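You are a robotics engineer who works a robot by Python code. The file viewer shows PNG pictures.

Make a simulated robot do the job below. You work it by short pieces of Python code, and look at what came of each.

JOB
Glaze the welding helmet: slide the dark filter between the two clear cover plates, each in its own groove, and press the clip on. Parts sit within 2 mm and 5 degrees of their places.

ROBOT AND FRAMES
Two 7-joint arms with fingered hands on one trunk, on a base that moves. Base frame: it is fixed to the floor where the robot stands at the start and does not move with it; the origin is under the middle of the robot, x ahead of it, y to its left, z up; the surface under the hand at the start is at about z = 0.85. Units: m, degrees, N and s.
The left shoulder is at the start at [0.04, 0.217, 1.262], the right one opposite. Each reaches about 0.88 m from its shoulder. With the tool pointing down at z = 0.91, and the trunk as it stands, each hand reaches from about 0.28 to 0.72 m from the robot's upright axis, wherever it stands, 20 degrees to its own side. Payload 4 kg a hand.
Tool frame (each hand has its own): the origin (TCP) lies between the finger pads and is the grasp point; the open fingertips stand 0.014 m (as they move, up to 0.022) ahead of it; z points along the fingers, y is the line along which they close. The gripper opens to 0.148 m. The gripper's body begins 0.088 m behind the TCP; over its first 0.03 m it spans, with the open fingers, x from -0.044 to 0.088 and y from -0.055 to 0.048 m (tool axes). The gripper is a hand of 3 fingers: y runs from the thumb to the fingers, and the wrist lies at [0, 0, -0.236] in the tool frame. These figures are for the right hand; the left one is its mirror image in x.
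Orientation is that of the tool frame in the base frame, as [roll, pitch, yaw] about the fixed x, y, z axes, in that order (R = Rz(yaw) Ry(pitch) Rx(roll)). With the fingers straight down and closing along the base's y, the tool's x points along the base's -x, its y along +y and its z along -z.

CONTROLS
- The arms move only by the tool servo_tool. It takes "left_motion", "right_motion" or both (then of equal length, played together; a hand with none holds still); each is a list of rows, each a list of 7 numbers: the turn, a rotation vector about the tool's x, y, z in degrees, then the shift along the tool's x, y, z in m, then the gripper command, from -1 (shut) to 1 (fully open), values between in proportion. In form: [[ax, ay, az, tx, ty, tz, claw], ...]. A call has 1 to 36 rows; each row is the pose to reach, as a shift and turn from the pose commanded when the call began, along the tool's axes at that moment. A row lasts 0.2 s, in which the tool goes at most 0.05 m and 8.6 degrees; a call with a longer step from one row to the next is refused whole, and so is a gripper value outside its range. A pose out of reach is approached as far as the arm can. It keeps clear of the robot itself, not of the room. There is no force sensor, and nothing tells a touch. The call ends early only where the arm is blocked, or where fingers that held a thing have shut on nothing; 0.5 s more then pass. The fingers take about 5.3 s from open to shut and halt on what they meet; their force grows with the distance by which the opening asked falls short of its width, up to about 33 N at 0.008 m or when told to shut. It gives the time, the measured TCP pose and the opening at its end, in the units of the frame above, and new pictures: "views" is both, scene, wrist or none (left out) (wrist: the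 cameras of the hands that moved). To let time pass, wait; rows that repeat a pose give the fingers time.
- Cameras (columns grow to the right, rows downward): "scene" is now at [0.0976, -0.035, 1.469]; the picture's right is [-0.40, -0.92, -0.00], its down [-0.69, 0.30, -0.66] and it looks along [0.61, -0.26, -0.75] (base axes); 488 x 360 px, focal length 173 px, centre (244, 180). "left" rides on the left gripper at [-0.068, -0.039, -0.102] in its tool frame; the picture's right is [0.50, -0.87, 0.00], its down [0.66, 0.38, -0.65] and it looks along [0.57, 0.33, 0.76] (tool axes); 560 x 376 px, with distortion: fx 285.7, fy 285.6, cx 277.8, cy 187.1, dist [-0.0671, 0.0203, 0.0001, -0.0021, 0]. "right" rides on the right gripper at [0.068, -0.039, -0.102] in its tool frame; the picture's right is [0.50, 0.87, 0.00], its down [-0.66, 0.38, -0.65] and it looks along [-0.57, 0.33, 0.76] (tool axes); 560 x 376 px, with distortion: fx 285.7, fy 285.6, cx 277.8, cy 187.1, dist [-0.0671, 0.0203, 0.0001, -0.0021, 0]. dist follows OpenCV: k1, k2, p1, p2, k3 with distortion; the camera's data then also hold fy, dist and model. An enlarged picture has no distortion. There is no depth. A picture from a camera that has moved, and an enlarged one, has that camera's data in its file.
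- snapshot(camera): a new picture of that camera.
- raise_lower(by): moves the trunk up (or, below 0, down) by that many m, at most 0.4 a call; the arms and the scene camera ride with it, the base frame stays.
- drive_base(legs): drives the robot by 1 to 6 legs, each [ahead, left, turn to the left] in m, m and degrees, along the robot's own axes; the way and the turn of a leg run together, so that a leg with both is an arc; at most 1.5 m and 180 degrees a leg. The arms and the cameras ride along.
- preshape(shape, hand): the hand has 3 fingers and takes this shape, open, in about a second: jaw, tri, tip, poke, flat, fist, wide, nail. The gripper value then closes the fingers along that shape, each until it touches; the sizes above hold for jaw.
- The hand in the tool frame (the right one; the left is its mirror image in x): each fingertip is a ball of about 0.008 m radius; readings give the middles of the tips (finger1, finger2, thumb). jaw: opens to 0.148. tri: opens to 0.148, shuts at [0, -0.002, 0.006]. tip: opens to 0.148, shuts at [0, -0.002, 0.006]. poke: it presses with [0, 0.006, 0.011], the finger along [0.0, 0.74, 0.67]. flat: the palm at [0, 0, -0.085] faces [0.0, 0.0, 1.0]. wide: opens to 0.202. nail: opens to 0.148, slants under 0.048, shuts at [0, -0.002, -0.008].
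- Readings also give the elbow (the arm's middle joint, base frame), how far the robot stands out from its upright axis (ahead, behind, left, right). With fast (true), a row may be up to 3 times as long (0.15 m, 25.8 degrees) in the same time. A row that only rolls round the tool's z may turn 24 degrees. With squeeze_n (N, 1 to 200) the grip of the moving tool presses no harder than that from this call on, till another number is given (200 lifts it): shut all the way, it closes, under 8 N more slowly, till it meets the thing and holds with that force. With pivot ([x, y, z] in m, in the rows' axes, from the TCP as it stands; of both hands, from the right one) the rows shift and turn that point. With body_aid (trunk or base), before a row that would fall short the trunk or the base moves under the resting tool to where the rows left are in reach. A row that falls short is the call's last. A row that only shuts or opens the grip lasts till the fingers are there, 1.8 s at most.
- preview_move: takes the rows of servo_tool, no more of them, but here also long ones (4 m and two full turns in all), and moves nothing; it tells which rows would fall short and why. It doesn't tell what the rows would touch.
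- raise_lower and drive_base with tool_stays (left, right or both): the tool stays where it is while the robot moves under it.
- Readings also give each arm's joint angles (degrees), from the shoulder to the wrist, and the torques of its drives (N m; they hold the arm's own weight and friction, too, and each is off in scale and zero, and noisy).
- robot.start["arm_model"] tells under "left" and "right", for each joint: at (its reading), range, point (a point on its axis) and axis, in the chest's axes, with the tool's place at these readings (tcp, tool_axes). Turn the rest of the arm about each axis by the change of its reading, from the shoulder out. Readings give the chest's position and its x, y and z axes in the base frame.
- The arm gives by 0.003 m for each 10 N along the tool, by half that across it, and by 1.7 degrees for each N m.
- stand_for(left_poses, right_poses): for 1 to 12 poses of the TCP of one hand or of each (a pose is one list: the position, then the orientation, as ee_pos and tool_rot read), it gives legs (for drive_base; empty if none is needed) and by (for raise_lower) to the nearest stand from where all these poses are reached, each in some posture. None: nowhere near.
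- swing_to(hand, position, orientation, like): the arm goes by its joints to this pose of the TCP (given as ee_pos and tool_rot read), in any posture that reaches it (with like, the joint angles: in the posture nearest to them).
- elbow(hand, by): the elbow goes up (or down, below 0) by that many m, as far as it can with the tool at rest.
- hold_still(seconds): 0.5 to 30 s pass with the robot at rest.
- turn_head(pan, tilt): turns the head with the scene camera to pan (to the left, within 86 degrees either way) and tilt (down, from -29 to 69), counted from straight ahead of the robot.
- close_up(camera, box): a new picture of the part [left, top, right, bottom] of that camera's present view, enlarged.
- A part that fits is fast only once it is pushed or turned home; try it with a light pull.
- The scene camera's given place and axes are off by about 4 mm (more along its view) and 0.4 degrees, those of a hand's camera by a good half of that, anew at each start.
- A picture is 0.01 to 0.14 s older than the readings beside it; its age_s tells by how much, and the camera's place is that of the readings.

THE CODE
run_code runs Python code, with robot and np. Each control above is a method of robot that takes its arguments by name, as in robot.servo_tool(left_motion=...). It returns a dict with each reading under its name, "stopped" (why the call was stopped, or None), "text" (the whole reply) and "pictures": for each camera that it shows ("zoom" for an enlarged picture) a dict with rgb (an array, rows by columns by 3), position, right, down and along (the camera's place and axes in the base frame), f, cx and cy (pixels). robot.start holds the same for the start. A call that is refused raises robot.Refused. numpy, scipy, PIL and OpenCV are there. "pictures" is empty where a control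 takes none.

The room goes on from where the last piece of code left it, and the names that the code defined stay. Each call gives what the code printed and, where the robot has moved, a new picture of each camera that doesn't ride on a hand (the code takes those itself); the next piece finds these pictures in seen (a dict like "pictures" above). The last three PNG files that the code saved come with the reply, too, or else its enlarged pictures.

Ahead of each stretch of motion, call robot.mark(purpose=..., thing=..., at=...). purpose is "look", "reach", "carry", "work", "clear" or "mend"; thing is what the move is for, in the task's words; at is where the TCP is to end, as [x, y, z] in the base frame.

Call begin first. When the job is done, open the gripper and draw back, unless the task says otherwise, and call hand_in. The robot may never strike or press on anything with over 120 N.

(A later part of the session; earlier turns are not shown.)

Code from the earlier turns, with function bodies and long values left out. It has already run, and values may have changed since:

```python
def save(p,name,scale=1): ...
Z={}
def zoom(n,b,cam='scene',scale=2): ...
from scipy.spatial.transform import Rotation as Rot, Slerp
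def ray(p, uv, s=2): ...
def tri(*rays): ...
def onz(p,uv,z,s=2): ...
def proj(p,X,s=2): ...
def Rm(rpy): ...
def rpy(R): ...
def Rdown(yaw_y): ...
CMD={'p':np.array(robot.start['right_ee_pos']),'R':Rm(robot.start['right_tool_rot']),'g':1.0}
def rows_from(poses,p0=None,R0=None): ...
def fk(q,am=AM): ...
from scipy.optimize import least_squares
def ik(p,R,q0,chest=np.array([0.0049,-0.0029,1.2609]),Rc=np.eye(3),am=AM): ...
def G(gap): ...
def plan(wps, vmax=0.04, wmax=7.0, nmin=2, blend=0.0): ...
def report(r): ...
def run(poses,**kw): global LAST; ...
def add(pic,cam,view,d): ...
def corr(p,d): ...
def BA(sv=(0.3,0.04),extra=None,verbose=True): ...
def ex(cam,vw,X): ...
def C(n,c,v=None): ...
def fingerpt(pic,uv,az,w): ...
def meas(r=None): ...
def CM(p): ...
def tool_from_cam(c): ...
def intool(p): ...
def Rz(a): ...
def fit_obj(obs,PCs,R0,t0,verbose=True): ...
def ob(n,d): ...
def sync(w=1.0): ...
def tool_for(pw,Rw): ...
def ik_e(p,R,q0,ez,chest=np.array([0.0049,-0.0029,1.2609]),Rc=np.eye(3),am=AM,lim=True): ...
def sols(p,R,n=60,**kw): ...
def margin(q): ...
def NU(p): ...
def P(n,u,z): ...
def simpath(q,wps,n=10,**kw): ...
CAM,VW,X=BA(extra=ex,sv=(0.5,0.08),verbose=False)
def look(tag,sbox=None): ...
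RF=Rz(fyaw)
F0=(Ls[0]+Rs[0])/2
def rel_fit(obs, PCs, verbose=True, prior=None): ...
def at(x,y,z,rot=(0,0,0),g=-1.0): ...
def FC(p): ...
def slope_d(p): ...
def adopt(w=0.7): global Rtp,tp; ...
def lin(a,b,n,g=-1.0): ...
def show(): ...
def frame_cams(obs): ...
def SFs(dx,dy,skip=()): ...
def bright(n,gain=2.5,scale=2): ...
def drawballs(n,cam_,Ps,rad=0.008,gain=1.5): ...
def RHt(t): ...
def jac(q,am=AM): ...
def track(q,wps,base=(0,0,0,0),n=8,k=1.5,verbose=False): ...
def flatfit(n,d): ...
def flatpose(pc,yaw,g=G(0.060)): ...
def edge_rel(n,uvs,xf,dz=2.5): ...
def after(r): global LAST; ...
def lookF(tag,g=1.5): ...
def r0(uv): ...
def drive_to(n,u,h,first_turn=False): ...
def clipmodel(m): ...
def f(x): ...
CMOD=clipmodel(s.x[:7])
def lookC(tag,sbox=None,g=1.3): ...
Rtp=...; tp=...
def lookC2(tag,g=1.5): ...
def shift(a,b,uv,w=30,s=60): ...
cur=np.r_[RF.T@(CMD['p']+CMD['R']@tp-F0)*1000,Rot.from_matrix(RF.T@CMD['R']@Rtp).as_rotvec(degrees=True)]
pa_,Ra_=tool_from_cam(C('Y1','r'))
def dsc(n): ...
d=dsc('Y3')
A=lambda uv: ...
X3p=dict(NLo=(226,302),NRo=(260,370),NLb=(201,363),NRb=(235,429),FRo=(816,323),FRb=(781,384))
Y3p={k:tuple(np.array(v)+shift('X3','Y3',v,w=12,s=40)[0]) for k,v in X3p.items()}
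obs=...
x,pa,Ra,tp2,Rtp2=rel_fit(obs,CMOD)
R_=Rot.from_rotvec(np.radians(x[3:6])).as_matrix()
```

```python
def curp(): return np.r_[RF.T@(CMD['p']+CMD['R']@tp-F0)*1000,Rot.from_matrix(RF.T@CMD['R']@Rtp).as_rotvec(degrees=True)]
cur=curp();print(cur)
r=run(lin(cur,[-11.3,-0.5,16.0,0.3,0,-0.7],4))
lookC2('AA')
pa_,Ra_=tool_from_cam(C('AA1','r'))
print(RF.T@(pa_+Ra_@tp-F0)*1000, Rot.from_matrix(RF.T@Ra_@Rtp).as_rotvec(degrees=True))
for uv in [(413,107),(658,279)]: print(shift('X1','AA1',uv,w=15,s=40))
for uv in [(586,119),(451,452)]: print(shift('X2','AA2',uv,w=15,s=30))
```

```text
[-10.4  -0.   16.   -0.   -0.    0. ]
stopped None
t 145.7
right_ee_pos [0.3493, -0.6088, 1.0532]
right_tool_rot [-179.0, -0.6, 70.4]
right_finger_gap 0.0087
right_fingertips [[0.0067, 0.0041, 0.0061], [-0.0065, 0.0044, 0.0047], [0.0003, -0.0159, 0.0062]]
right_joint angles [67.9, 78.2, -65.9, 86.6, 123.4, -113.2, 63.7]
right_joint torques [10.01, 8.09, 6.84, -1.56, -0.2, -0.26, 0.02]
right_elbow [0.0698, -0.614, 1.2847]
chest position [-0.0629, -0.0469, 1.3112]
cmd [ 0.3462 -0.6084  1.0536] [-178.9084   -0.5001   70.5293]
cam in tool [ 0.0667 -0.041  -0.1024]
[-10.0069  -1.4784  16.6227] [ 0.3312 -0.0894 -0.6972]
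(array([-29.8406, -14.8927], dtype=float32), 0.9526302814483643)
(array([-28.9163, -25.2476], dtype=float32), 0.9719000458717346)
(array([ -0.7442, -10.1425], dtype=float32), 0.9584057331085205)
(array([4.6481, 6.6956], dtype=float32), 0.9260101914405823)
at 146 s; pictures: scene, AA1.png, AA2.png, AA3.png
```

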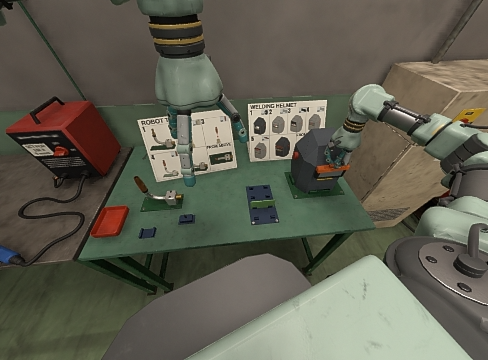

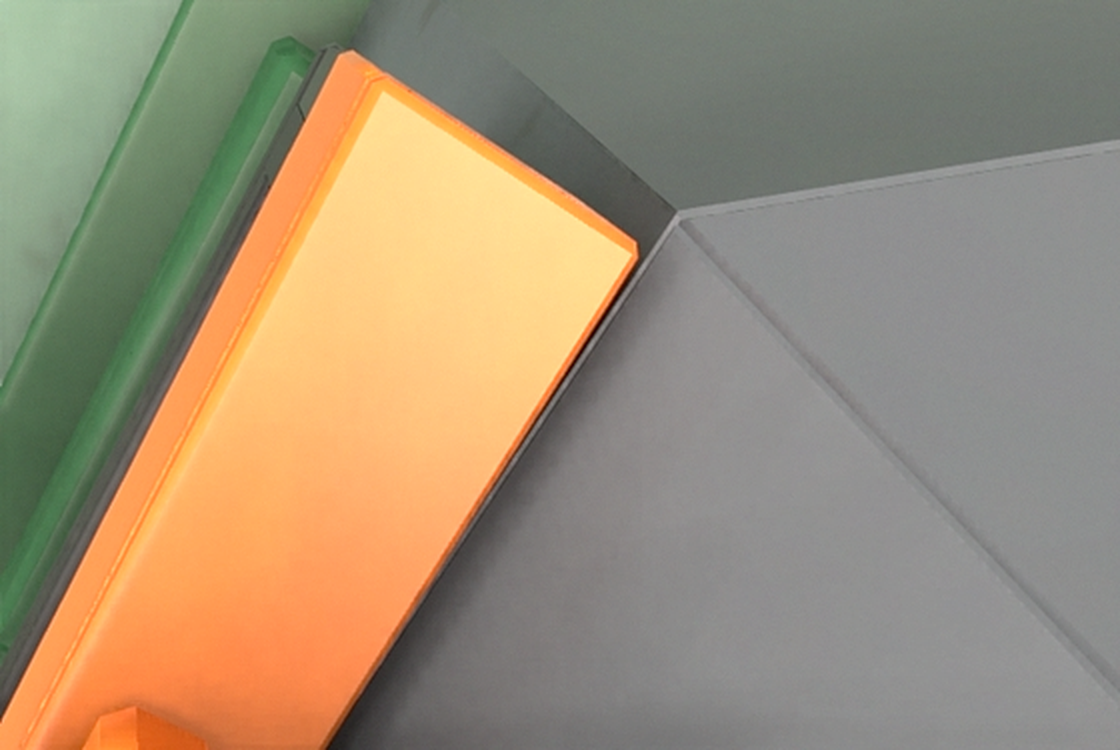

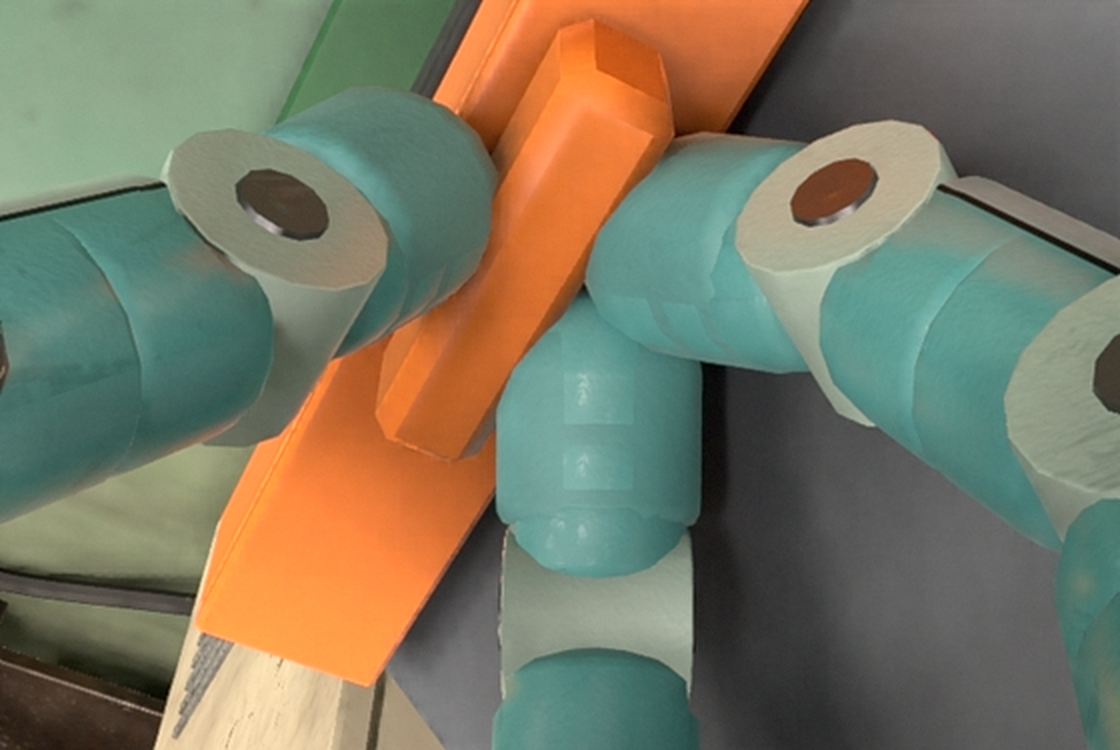

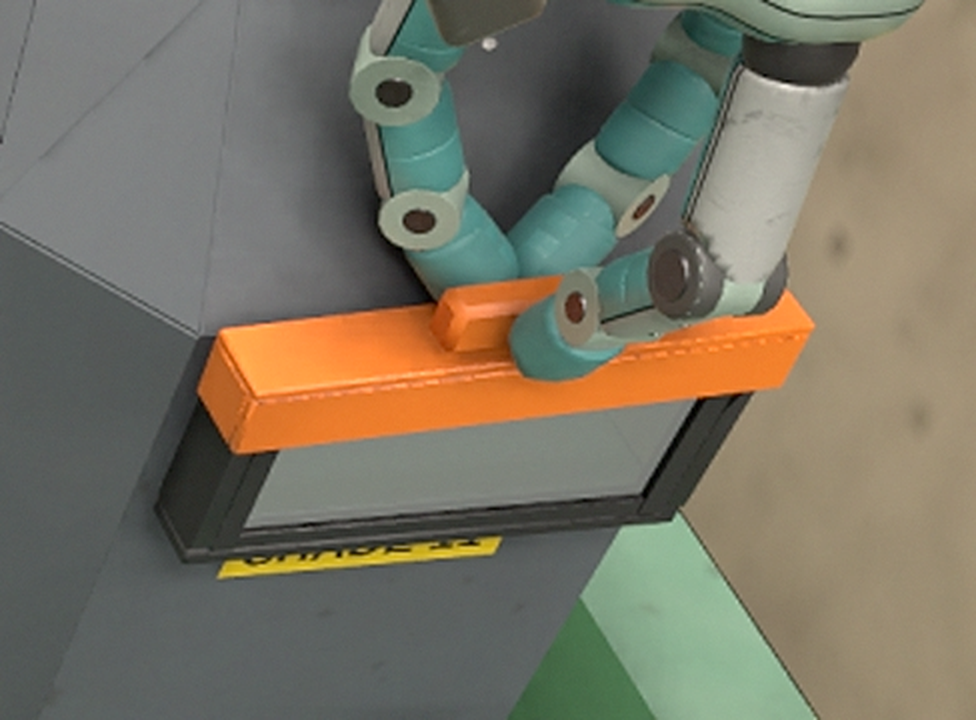

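```python
def track(a,b,pts,w=14,s=40): return {k:tuple(np.array(v)+shift(a,b,v,w=w,s=s)[0]) for k,v in pts.items()}
OY=obs
def refit(tag,base='Y',ob_=None):
    ob_=ob_ or OY
    d=dsc(tag+'3')
    A=lambda uv:tuple(np.array(uv)+d)
    o={tag+'1':('r',track(base+'1',tag+'1',ob_[base+'1'][1])),tag+'2':('r',track(base+'2',tag+'2',ob_[base+'2'][1])),
       tag+'3':('s',dict(**track(base+'3',tag+'3',{k:v for k,v in ob_[base+'3'][1].items() if k in CMOD},w=12),Lh=A((194,337)),L3=A((271,422)),R3=A((719,385)),Lbo=A((211,369))))}
    for n in o: print(n,{k:tuple(np.round(v).astype(int).tolist()) for k,v in o[n][1].items()})
    out=rel_fit(o,CMOD);x=out[0]
    R_=Rot.from_rotvec(np.radians(x[3:6])).as_matrix()
    for k in ['NRb','NLb','FRb','FLb','NLo','FLo']: print(k,(x[:3]+R_@CMOD[k]*1000).round(1))
    print('hand as unbent clip',(RF.T@(out[1]+out[2]@tp-F0)*1000).round(2),Rot.from_matrix(RF.T@out[2]@Rtp).as_rotvec(degrees=True).round(2))
    return out
x,pa,Ra,tp2,Rtp2=refit('AA')
zoom('AA4',[336,158,356,178],'scene');bright('AA4',1.8)
c=robot.snapshot(camera='left')['pictures']['left'];save(c,'lf.png',2)
print(proj(c,F0))
```

```text
AA1 {'NR': (383, 92), 'NL': (629, 254), 'NRb': (344, 51), 'Lh': (680, 214)}
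AA2 {'FR': (201, 631), 'FL': (372, 686), 'rNR': (585, 109), 'rNL': (649, 135), 'rFR': (393, 437), 'rFL': (458, 458)}
AA3 {'NLo': (220, 329), 'NRo': (254, 397), 'NLb': (199, 389), 'NRb': (233, 454), 'FRo': (815, 326), 'FRb': (784, 386), 'Lh': (198, 338), 'L3': (275, 423), 'R3': (723, 386), 'Lbo': (215, 370)}
from readings [-10.01  -1.48  16.62   0.33  -0.09  -0.7 ]
fit [-10.35   0.27  17.09  -2.77   0.35   0.77] sd [0.2  0.13 0.26 0.13 0.28 0.11]
res [-0.5 -0.5  0.4 -0.4  0.8  1.  -0.8 -0.1  0.6 -0.3 -0.8  0.  -0.9 -1.9  1.   1.   1.   0.  -0.8  1.4 -1.8  2.   2.3 -1.7 -1.   0.6  0.9 -0.4  1.1
  0.6 -0.7  0.1 -0.1 -1.   1.4 -1.8 -0.2 -0.5 -2.1  2.3  0.4 -0.9 -0.9 -0.5  0.3 -0.1 -0.2 -0.1 -0.3 -0.4 -0.5 -0.4]
NRb [-21.6  62.   -4.3]
NLb [-1.1 62.3 -4.5]
FRb [-19.8 -63.6   1.7]
FLb [  0.6 -63.3   1.6]
NLo [-1.  63.2 13.7]
FLo [  0.8 -62.4  19.8]
hand as unbent clip [-10.3    0.4   16.81] [ 0.28 -0.14 -0.66]
[[ 5576.605  -4799.4595]]
at 146 s; pictures: AA4.png, lf.png
```

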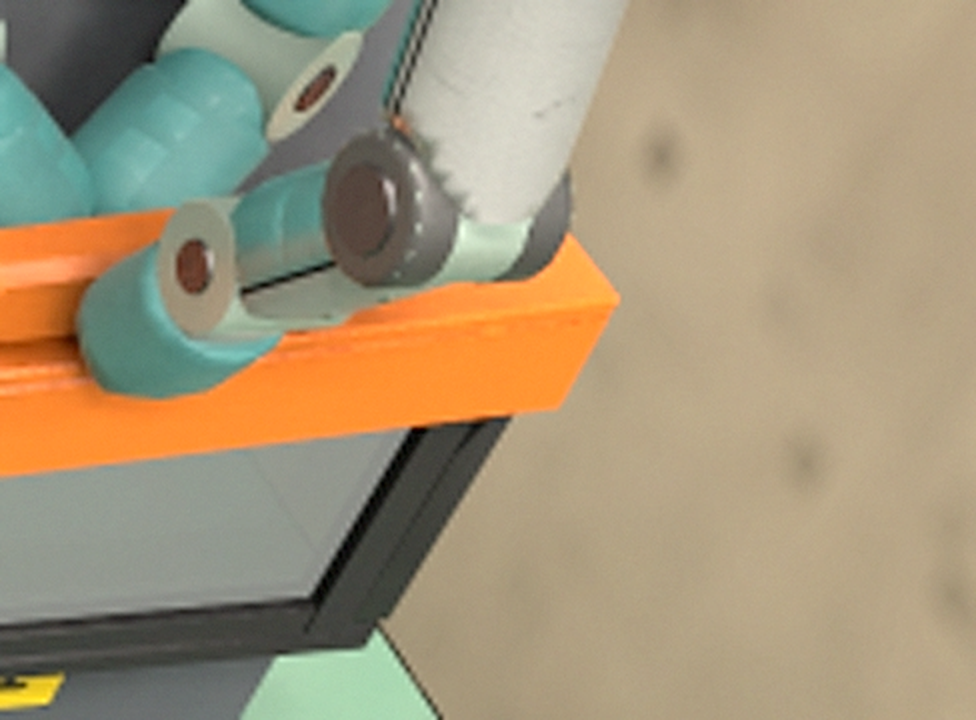

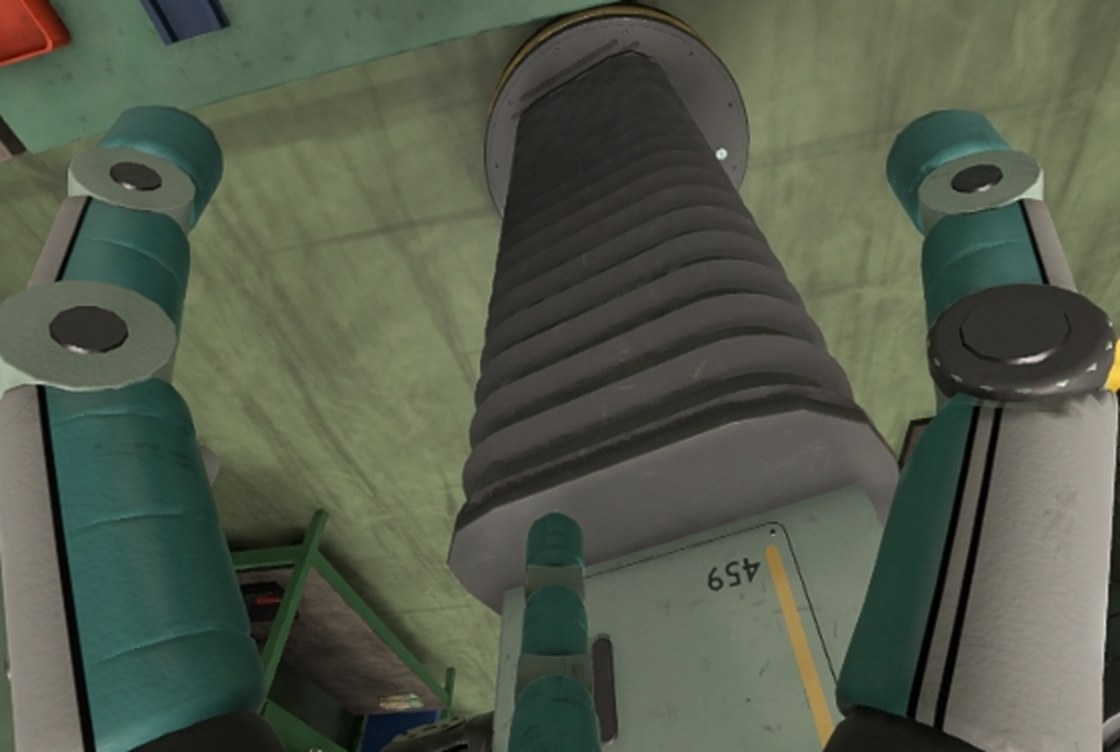

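```python
robot.mark(purpose='mend',thing='clip',at=list(map(float,at(-11,0,16)[0])))
r=run(lin(curp(),[-11.2,-0.3,18.6,-1.5,0,-0.5],4))
lookC2('AB')
x,pa,Ra,tp2,Rtp2=refit('AB')
```

```text
stopped None
t 146.8
right_ee_pos [0.3496, -0.6077, 1.056]
right_tool_rot [-178.8, 1.1, 70.4]
right_finger_gap 0.0087
right_fingertips [[0.0073, 0.0048, 0.0061], [-0.0065, 0.0044, 0.0047], [0.0003, -0.0159, 0.0062]]
right_joint angles [68.8, 77.6, -66.4, 87.2, 123.2, -115.4, 66.1]
right_joint torques [10.68, 6.15, 7.27, -0.8, 0.1, 0.01, 0.03]
right_elbow [0.0692, -0.6108, 1.2871]
chest position [-0.0625, -0.0464, 1.3117]
cmd [ 0.3466 -0.6077  1.0562] [-178.9411    1.2996   70.7291]
cam in tool [ 0.0677 -0.0409 -0.1007]
AB1 {'NR': (398, 99), 'NL': (646, 266), 'NRb': (365, 45), 'Lh': (677, 211)}
AB2 {'FR': (221, 614), 'FL': (369, 665), 'rNR': (584, 115), 'rNL': (646, 145), 'rFR': (389, 431), 'rFL': (456, 452)}
AB3 {'NLo': (224, 319), 'NRo': (257, 387), 'NLb': (201, 379), 'NRb': (234, 445), 'FRo': (818, 329), 'FRb': (785, 389), 'Lh': (200, 338), 'L3': (277, 423), 'R3': (725, 386), 'Lbo': (217, 370)}
from readings [-10.2    0.    17.79  -1.39   0.16  -0.79]
fit [-10.29   0.51  18.51  -1.71  -0.31   0.24] sd [0.2  0.13 0.26 0.13 0.28 0.11]
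res [-1.5 -0.4  0.1 -1.   0.9  1.8  0.6 -0.1 -5.4 -3.4  2.5 -0.  -1.2 -0.9  1.4  0.5  2.7  0.5 -0.5  2.3 -1.4  2.2  1.9 -1.  -1.6 -0.   0.4 -0.7  1.1
  0.2 -1.3 -1.1  0.2 -0.8  1.7 -1.5  0.5  0.3 -1.8  2.6  0.1  0.2 -0.7  0.4 -0.8  1.5 -0.4 -0.  -0.1 -0.4 -0.6 -1.1]
NRb [-20.7  62.8  -1.9]
NLb [-0.2 62.8 -1.8]
FRb [-20.2 -62.9   1.9]
FLb [  0.3 -62.8   2. ]
NLo [-0.3 63.4 16.4]
FLo [  0.2 -62.3  20.1]
hand as unbent clip [-10.56   0.55  18.66] [-1.32  0.13 -1.03]
at 147 s; pictures: scene, AB1.png, AB2.png, AB3.png
```

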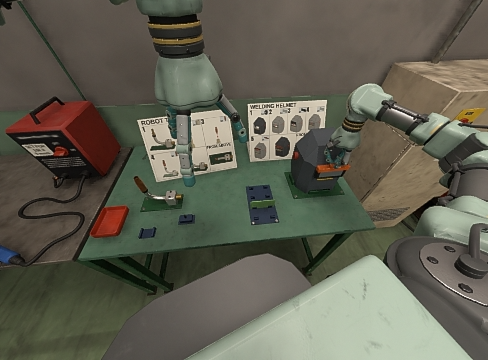

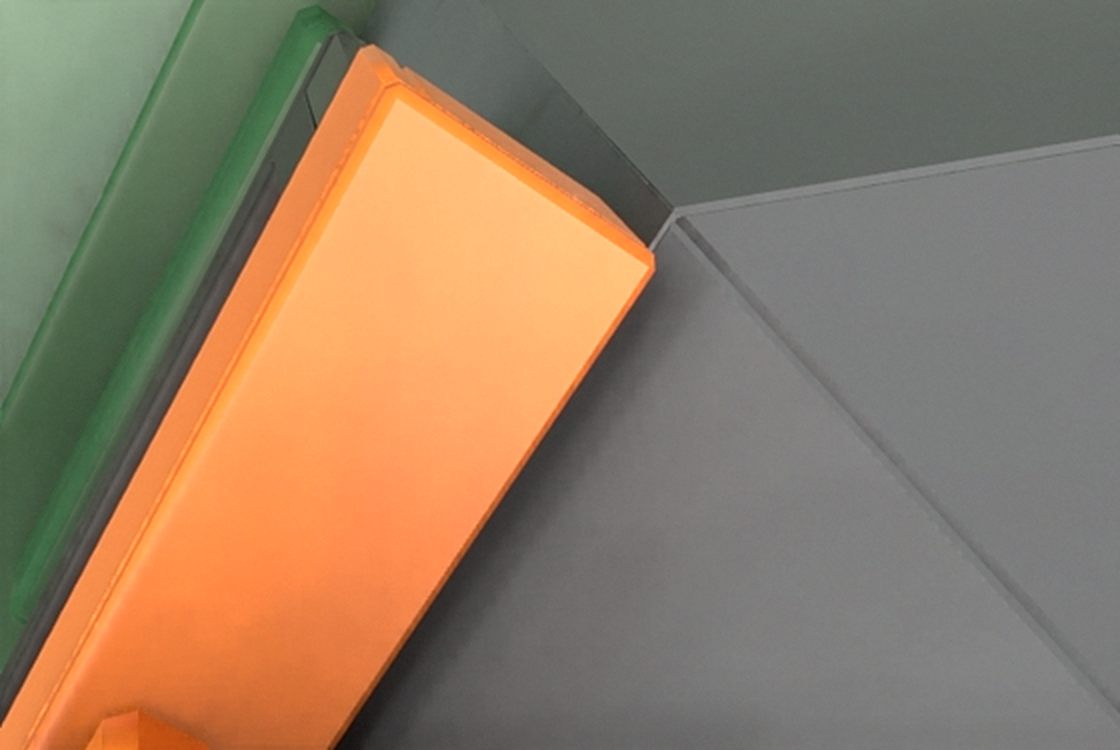

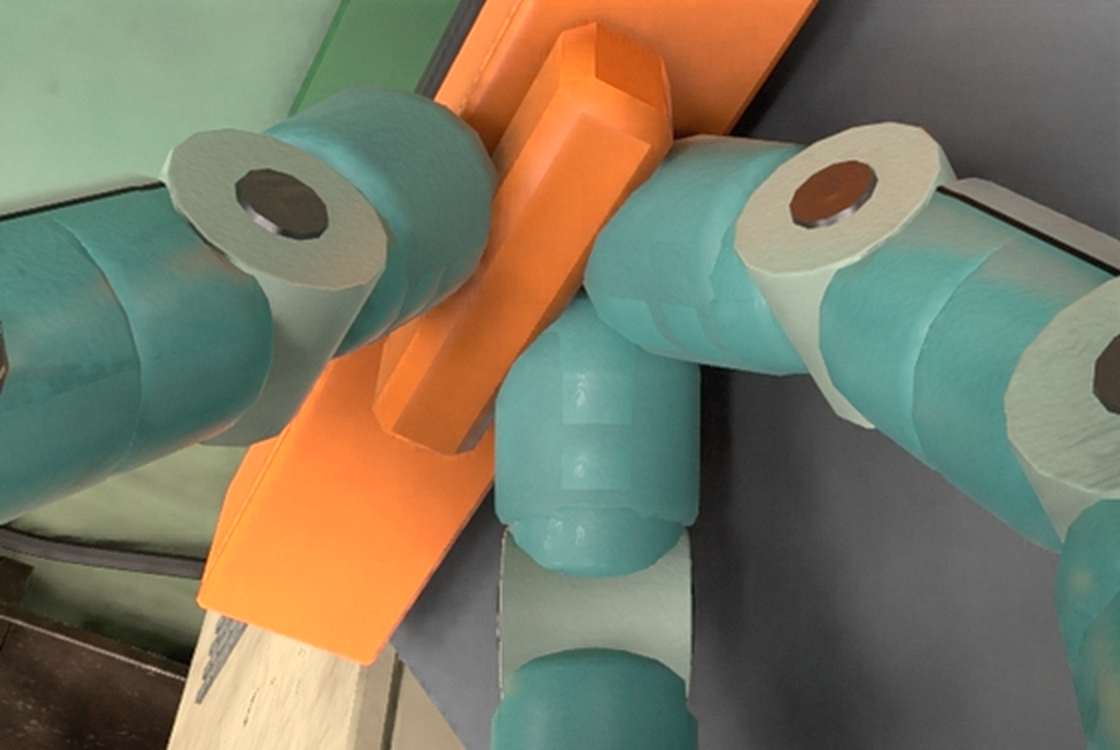

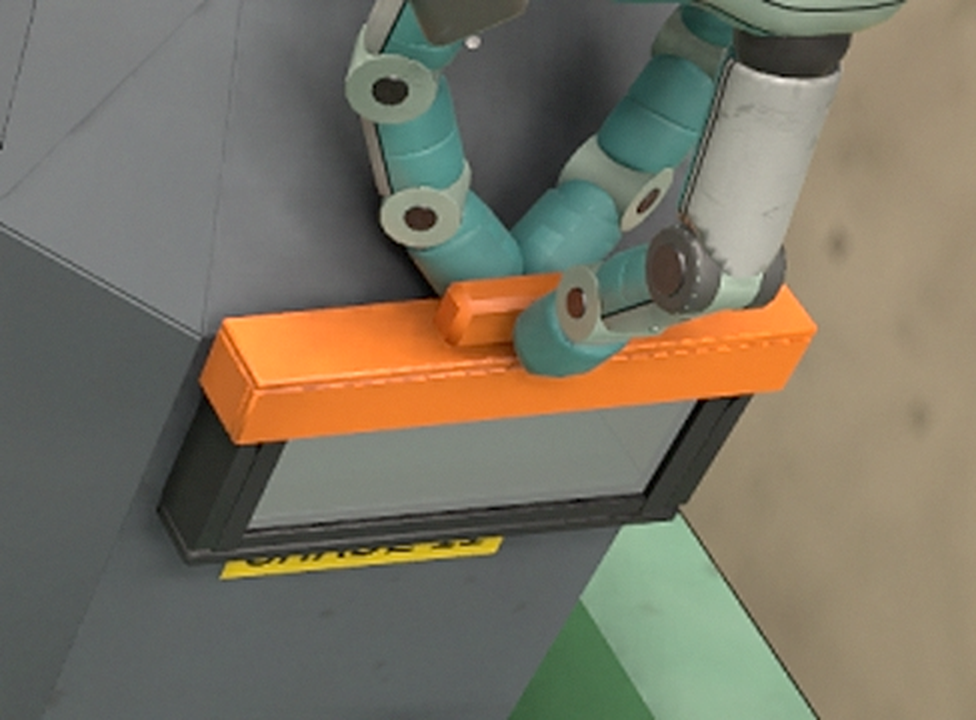

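```python
r=run(lin(curp(),[-12.6,-0.5,18.8,-1.5,0,-0.5],3))
lookC2('AC')
OB={'AB1':('r',dict(NR=(398,99),NL=(646,266),NRb=(365,45),Lh=(677,211))),
'AB2':('r',dict(FR=(201,605),FL=(369,665),rNR=(584,115),rNL=(646,145),rFR=(389,431),rFL=(453,454))),
'AB3':('s',dict(NLo=(224,319),NRo=(257,387),NLb=(201,379),NRb=(234,445),FRo=(818,329),FRb=(785,389)))}
x,pa,Ra,tp2,Rtp2=refit('AB','AB',OB)
x,pa,Ra,tp2,Rtp2=refit('AC','AB',OB)
```

```text
stopped None
t 147.6
right_ee_pos [0.3471, -0.6083, 1.0569]
right_tool_rot [-178.8, 1.1, 70.4]
right_finger_gap 0.0088
right_fingertips [[0.0073, 0.0048, 0.0061], [-0.0065, 0.0044, 0.0047], [0.0003, -0.0159, 0.0062]]
right_joint angles [68.7, 77.8, -66.4, 87.5, 123.2, -115.3, 66.1]
right_joint torques [9.9, 6.86, 7.54, -0.96, 0.08, 0.13, 0.02]
right_elbow [0.0694, -0.6149, 1.286]
chest position [-0.0625, -0.0465, 1.3117]
cmd [ 0.3452 -0.6075  1.0564] [-178.9411    1.2996   70.7291]
cam in tool [ 0.0681 -0.0396 -0.1021]
AB1 {'NR': (398, 99), 'NL': (646, 266), 'NRb': (365, 45), 'Lh': (677, 211)}
AB2 {'FR': (201, 605), 'FL': (369, 665), 'rNR': (584, 115), 'rNL': (646, 145), 'rFR': (389, 431), 'rFL': (453, 454)}
AB3 {'NLo': (224, 319), 'NRo': (257, 387), 'NLb': (201, 379), 'NRb': (234, 445), 'FRo': (818, 329), 'FRb': (785, 389), 'Lh': (200, 338), 'L3': (277, 423), 'R3': (725, 386), 'Lbo': (217, 370)}
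from readings [-10.2    0.    17.79  -1.39   0.16  -0.79]
fit [-10.3    0.46  18.38  -1.73   0.25   0.  ] sd [0.2  0.13 0.26 0.13 0.28 0.11]
res [-0.5 -0.5  0.4 -0.1  0.5  0.9  0.3 -0.2  0.9  0.2 -0.8 -0.9 -1.7 -0.9  1.1  0.6  0.8  0.  -1.   0.7 -2.   2.   1.5 -1.6 -1.5  0.7  0.8 -1.   1.
  0.3 -0.4 -0.4  0.3 -0.8  1.7 -1.6  0.1 -0.1 -1.7  2.5  0.   0.1 -0.5  0.1  0.3  0.7 -0.8 -0.1 -0.5 -0.4 -0.5 -0.7]
NRb [-20.6  62.7  -2. ]
NLb [-0.1 62.7 -2. ]
FRb [-20.6 -62.9   1.8]
FLb [ -0.1 -62.9   1.8]
NLo [-0.1 63.3 16.1]
FLo [ -0.1 -62.4  19.9]
hand as unbent clip [-10.2    0.49  18.45] [-1.33  0.08 -0.83]
AC1 {'NR': (405, 103), 'NL': (652, 272), 'NRb': (372, 48), 'Lh': (681, 214)}
AC2 {'FR': (198, 601), 'FL': (367, 662), 'rNR': (585, 116), 'rNL': (647, 146), 'rFR': (387, 430), 'rFL': (451, 453)}
AC3 {'NLo': (226, 317), 'NRo': (258, 385), 'NLb': (202, 377), 'NRb': (235, 443), 'FRo': (823, 331), 'FRb': (789, 390), 'Lh': (201, 338), 'L3': (278, 423), 'R3': (726, 386), 'Lbo': (218, 370)}
from readings [-11.13  -0.62  19.9   -1.25   0.19  -0.79]
fit [-10.86   0.55  19.03  -1.6    0.12  -0.42] sd [0.2  0.13 0.26 0.13 0.28 0.11]
res [-0.5 -0.6  0.2 -0.2  0.6  1.2  0.   0.   1.   0.5 -1.5 -0.3 -1.5 -1.3  1.3  0.5  1.1 -0.1 -0.8  0.6 -1.6  1.6  1.9 -1.8 -1.2  0.6  1.1 -0.9  0.6
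  0.3 -0.7  0.  -0.1 -0.8  1.5 -1.5  0.4 -0.2 -2.1  2.6  0.6 -0.9 -0.1 -0.5 -0.   0.5 -0.5 -0.3 -0.2 -0.4 -0.7 -0.5]
NRb [-20.7  63.   -1.2]
NLb [-0.2 62.8 -1.2]
FRb [-21.6 -62.7   2.3]
FLb [ -1.1 -62.9   2.3]
NLo [-0.2 63.3 17. ]
FLo [ -1.1 -62.4  20.5]
hand as unbent clip [-10.82   0.59  19.18] [-1.29  0.11 -0.85]
at 148 s; pictures: scene, AC1.png, AC2.png, AC3.png
```

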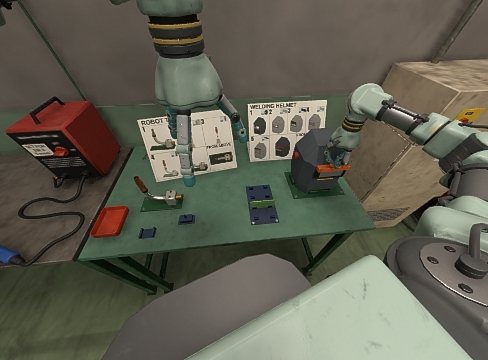

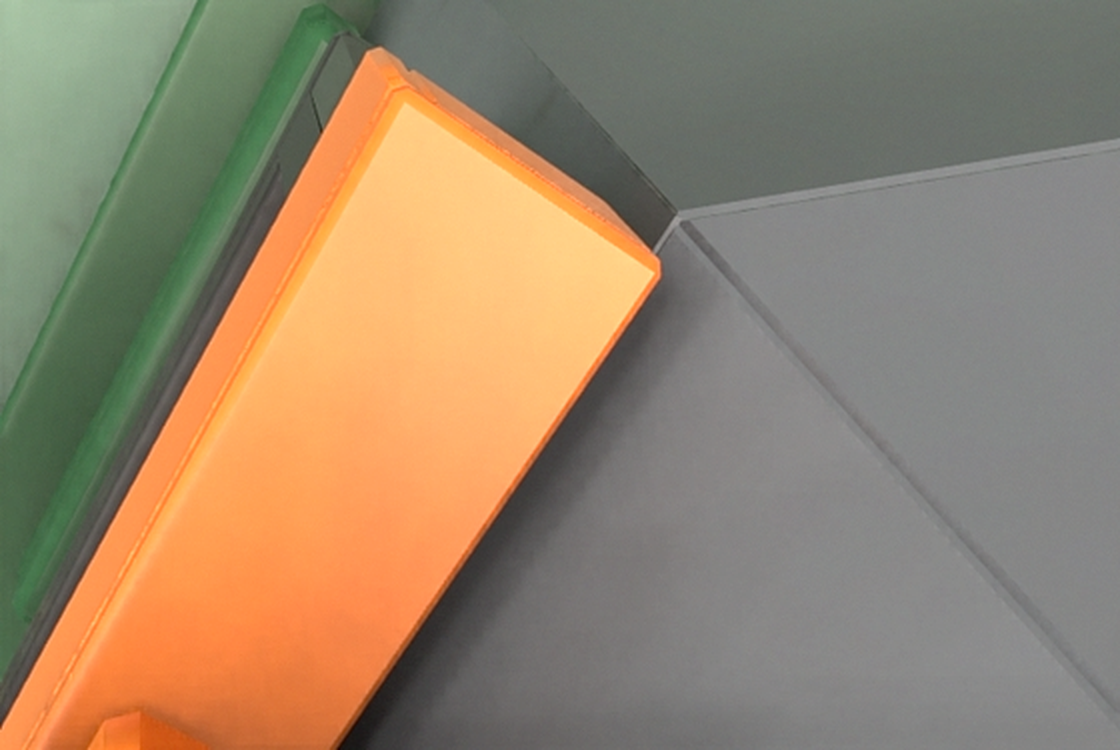

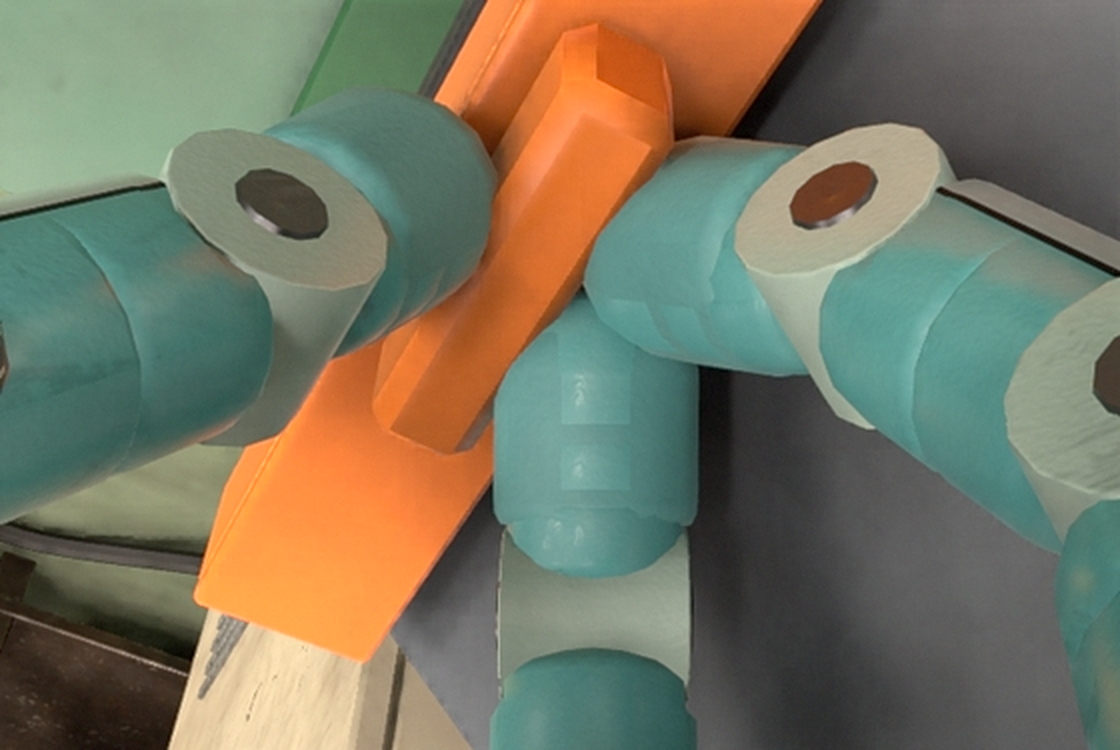

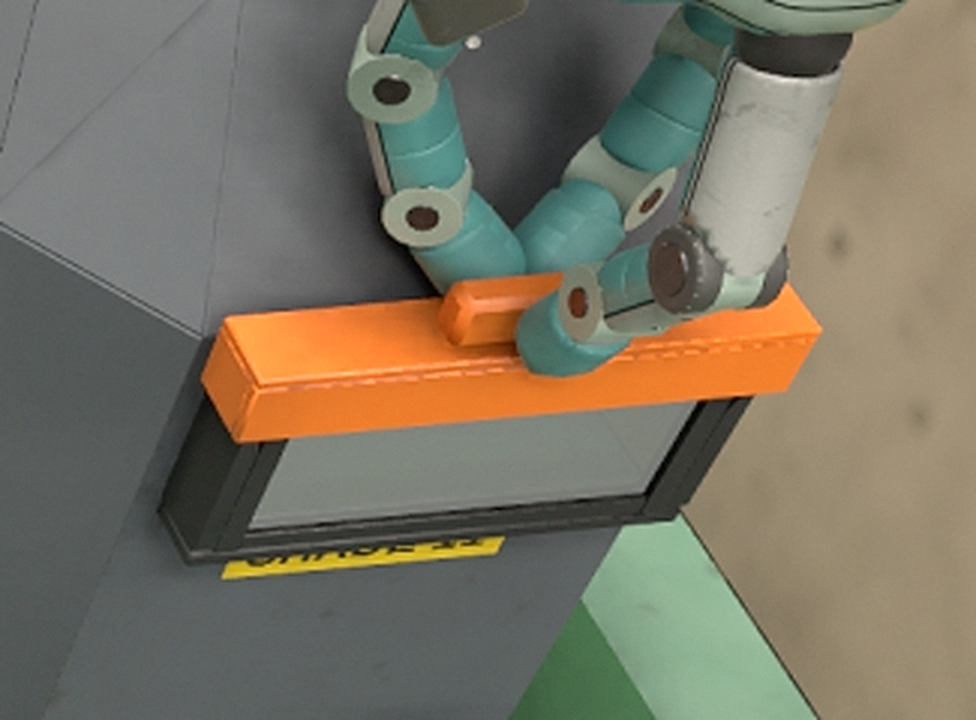

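```python
zoom('H1',[270,115,380,205],'scene');bright('H1',1.6)
zoom('H2',[280,165,350,205],'scene');bright('H2',1.8)
zoom('H3',[245,97,330,163],'scene')
```

```text
at 148 s; pictures: H1.png, H2.png, H3.png
```

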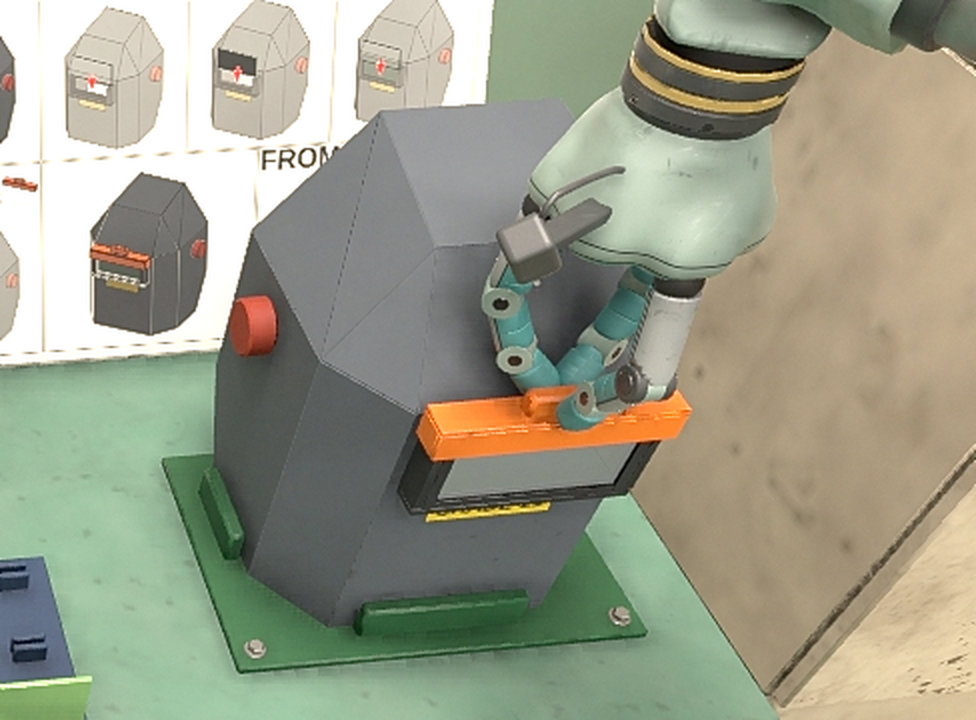

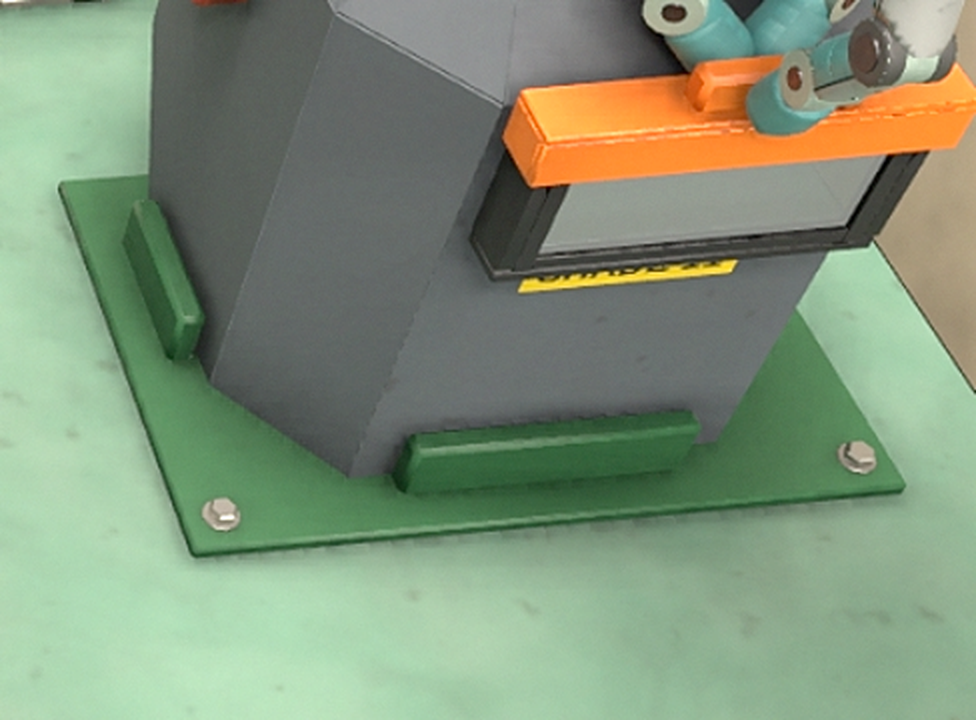

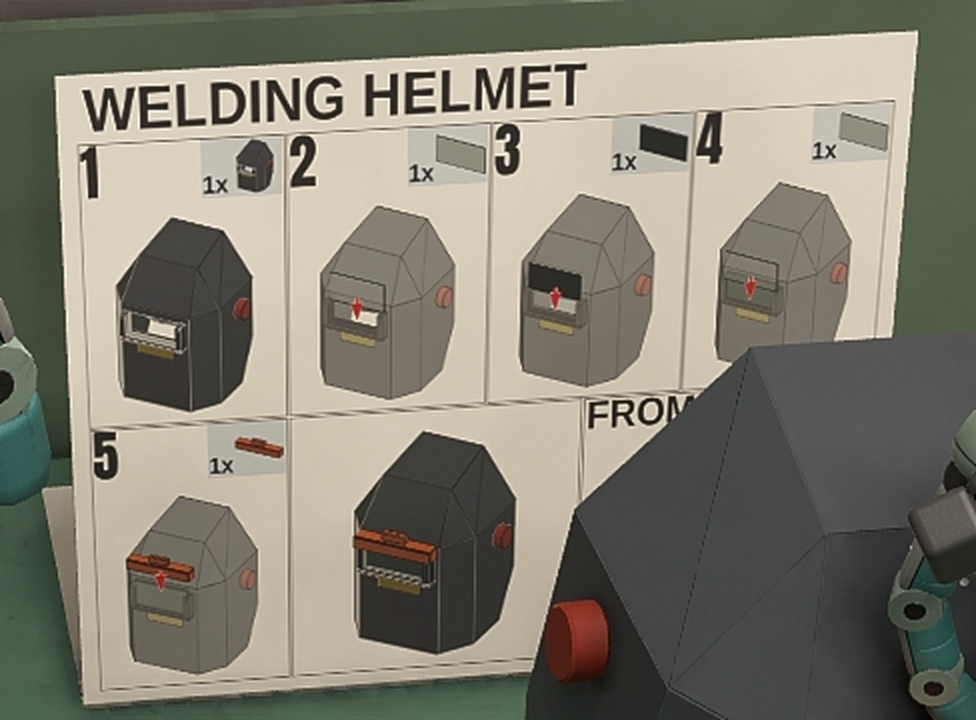

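```python
cs=corr(Z['V3'],CAM['s']+np.array([-0.5,0.3,0.2,-0.02,-0.04,-0.03]))
def onx(c,uv,xp):
    d=ray(c,uv); d=d[1] if isinstance(d,tuple) else d
    o=RF.T@(np.array(c['position'])-F0)*1000;d=RF.T@d
    return o+d*(xp-o[0])/d[0]
feat=[((178,555),-17.9),((240,527),-16),((640,495),-16),((668,517),-17.9),((216,574),1.2),((492,552),1.2),((153,507),1.2)]
for n in ['X3','Y3','AA3','AB3','AC3']:
    print(n,'bg',[shift('V3',n,uv,w=25,s=8)[0].round(1) for uv in [(838,244),(918,416)]])
    S=[shift('V3',n,uv,w=13,s=14)[0] for uv,_ in feat];print(np.round(S,1).tolist())
    X=np.array([onx(cs,uv,xp) for uv,xp in feat])
    def f(q):
        R=Rot.from_euler('z',q[2],degrees=True).as_matrix()
        return np.concatenate([proj(cs,F0+RF@(R@p+[q[0],q[1],0])/1000)[0]-np.array(uv)-s for p,(uv,_),s in zip(X,feat,S)])
    s=least_squares(f,[0,0,0],loss='soft_l1',f_scale=0.3);print(s.x.round(2),s.fun.round(1))
print(X.round(1))
```

```text
X3 bg [array([8, 8]), array([0.2, 0.4], dtype=float32)]
[[0.10000000149011612, 0.0], [0.10000000149011612, 0.10000000149011612], [0.20000000298023224, 0.10000000149011612], [0.0, 0.0], [-0.0, 0.0], [-0.0, 0.10000000149011612], [0.30000001192092896, -0.4000000059604645]]
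[-0.01 -0.02 -0.02] [-0.1 -0.   0.  -0.1 -0.1 -0.1  0.1  0.   0.1 -0.   0.1 -0.  -0.2  0.4]
Y3 bg [array([8, 8]), array([-0. ,  1.1], dtype=float32)]
[[1.399999976158142, -0.10000000149011612], [1.2999999523162842, 0.10000000149011612], [1.0, 0.10000000149011612], [0.4000000059604645, 0.6000000238418579], [1.0, 0.10000000149011612], [0.800000011920929, 0.20000000298023224], [1.5, 0.20000000298023224]]
[-0.07 -0.24  0.01] [-0.3  0.3 -0.1  0.   0.1 -0.   0.7 -0.5  0.   0.   0.2 -0.  -0.4 -0. ]
AA3 bg [array([8, 8]), array([0.1, 0.9], dtype=float32)]
[[5.699999809265137, 1.100000023841858], [5.699999809265137, 1.2000000476837158], [4.199999809265137, 0.10000000149011612], [2.0999999046325684, 1.0], [4.5, 0.699999988079071], [3.799999952316284, 0.0], [5.599999904632568, 1.5]]
[-0.28 -0.98  0.26] [-0.3  0.4 -0.5  0.1  0.3 -0.2  2.3 -1.3  0.1  0.3  0.2  0.  -0.7 -0.1]
AB3 bg [array([8, 8]), array([-0.3,  0.4], dtype=float32)]
[[8.699999809265137, 2.9000000953674316], [8.899999618530273, 2.4000000953674316], [6.0, -1.0], [5.800000190734863, -2.0], [6.800000190734863, 1.899999976158142], [5.699999809265137, -0.800000011920929], [8.0, 2.299999952316284]]
[-0.32 -1.47  0.71] [ 0.1 -0.  -0.4 -0.1  0.2 -0.4  0.3  0.2  0.2 -0.1 -0.2 -0.  -0.4  0.4]
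AC3 bg [array([8, 8]), array([0.2, 0.2], dtype=float32)]
[[9.399999618530273, 3.0], [9.300000190734863, 2.700000047683716], [7.099999904632568, -0.800000011920929], [7.099999904632568, -1.7000000476837158], [7.900000095367432, 2.0], [6.099999904632568, -0.10000000149011612], [8.600000381469727, 2.9000000953674316]]
[-0.46 -1.62  0.66] [ 0.2  0.1 -0.  -0.1  0.1 -0.2 -0.1  0.4 -0.2  0.1  0.3 -0.3 -0.3  0. ]
[[-17.9  61.8 -42.3]
 [-16.   48.1 -36.4]
 [-16.  -48.3 -36.7]
 [-17.9 -57.  -43.2]
 [  1.2  35.3 -73.2]
 [  1.2 -34.8 -73.6]
 [  1.2  59.2 -46.6]]
at 148 s; pictures: none, as the robot has not moved
```

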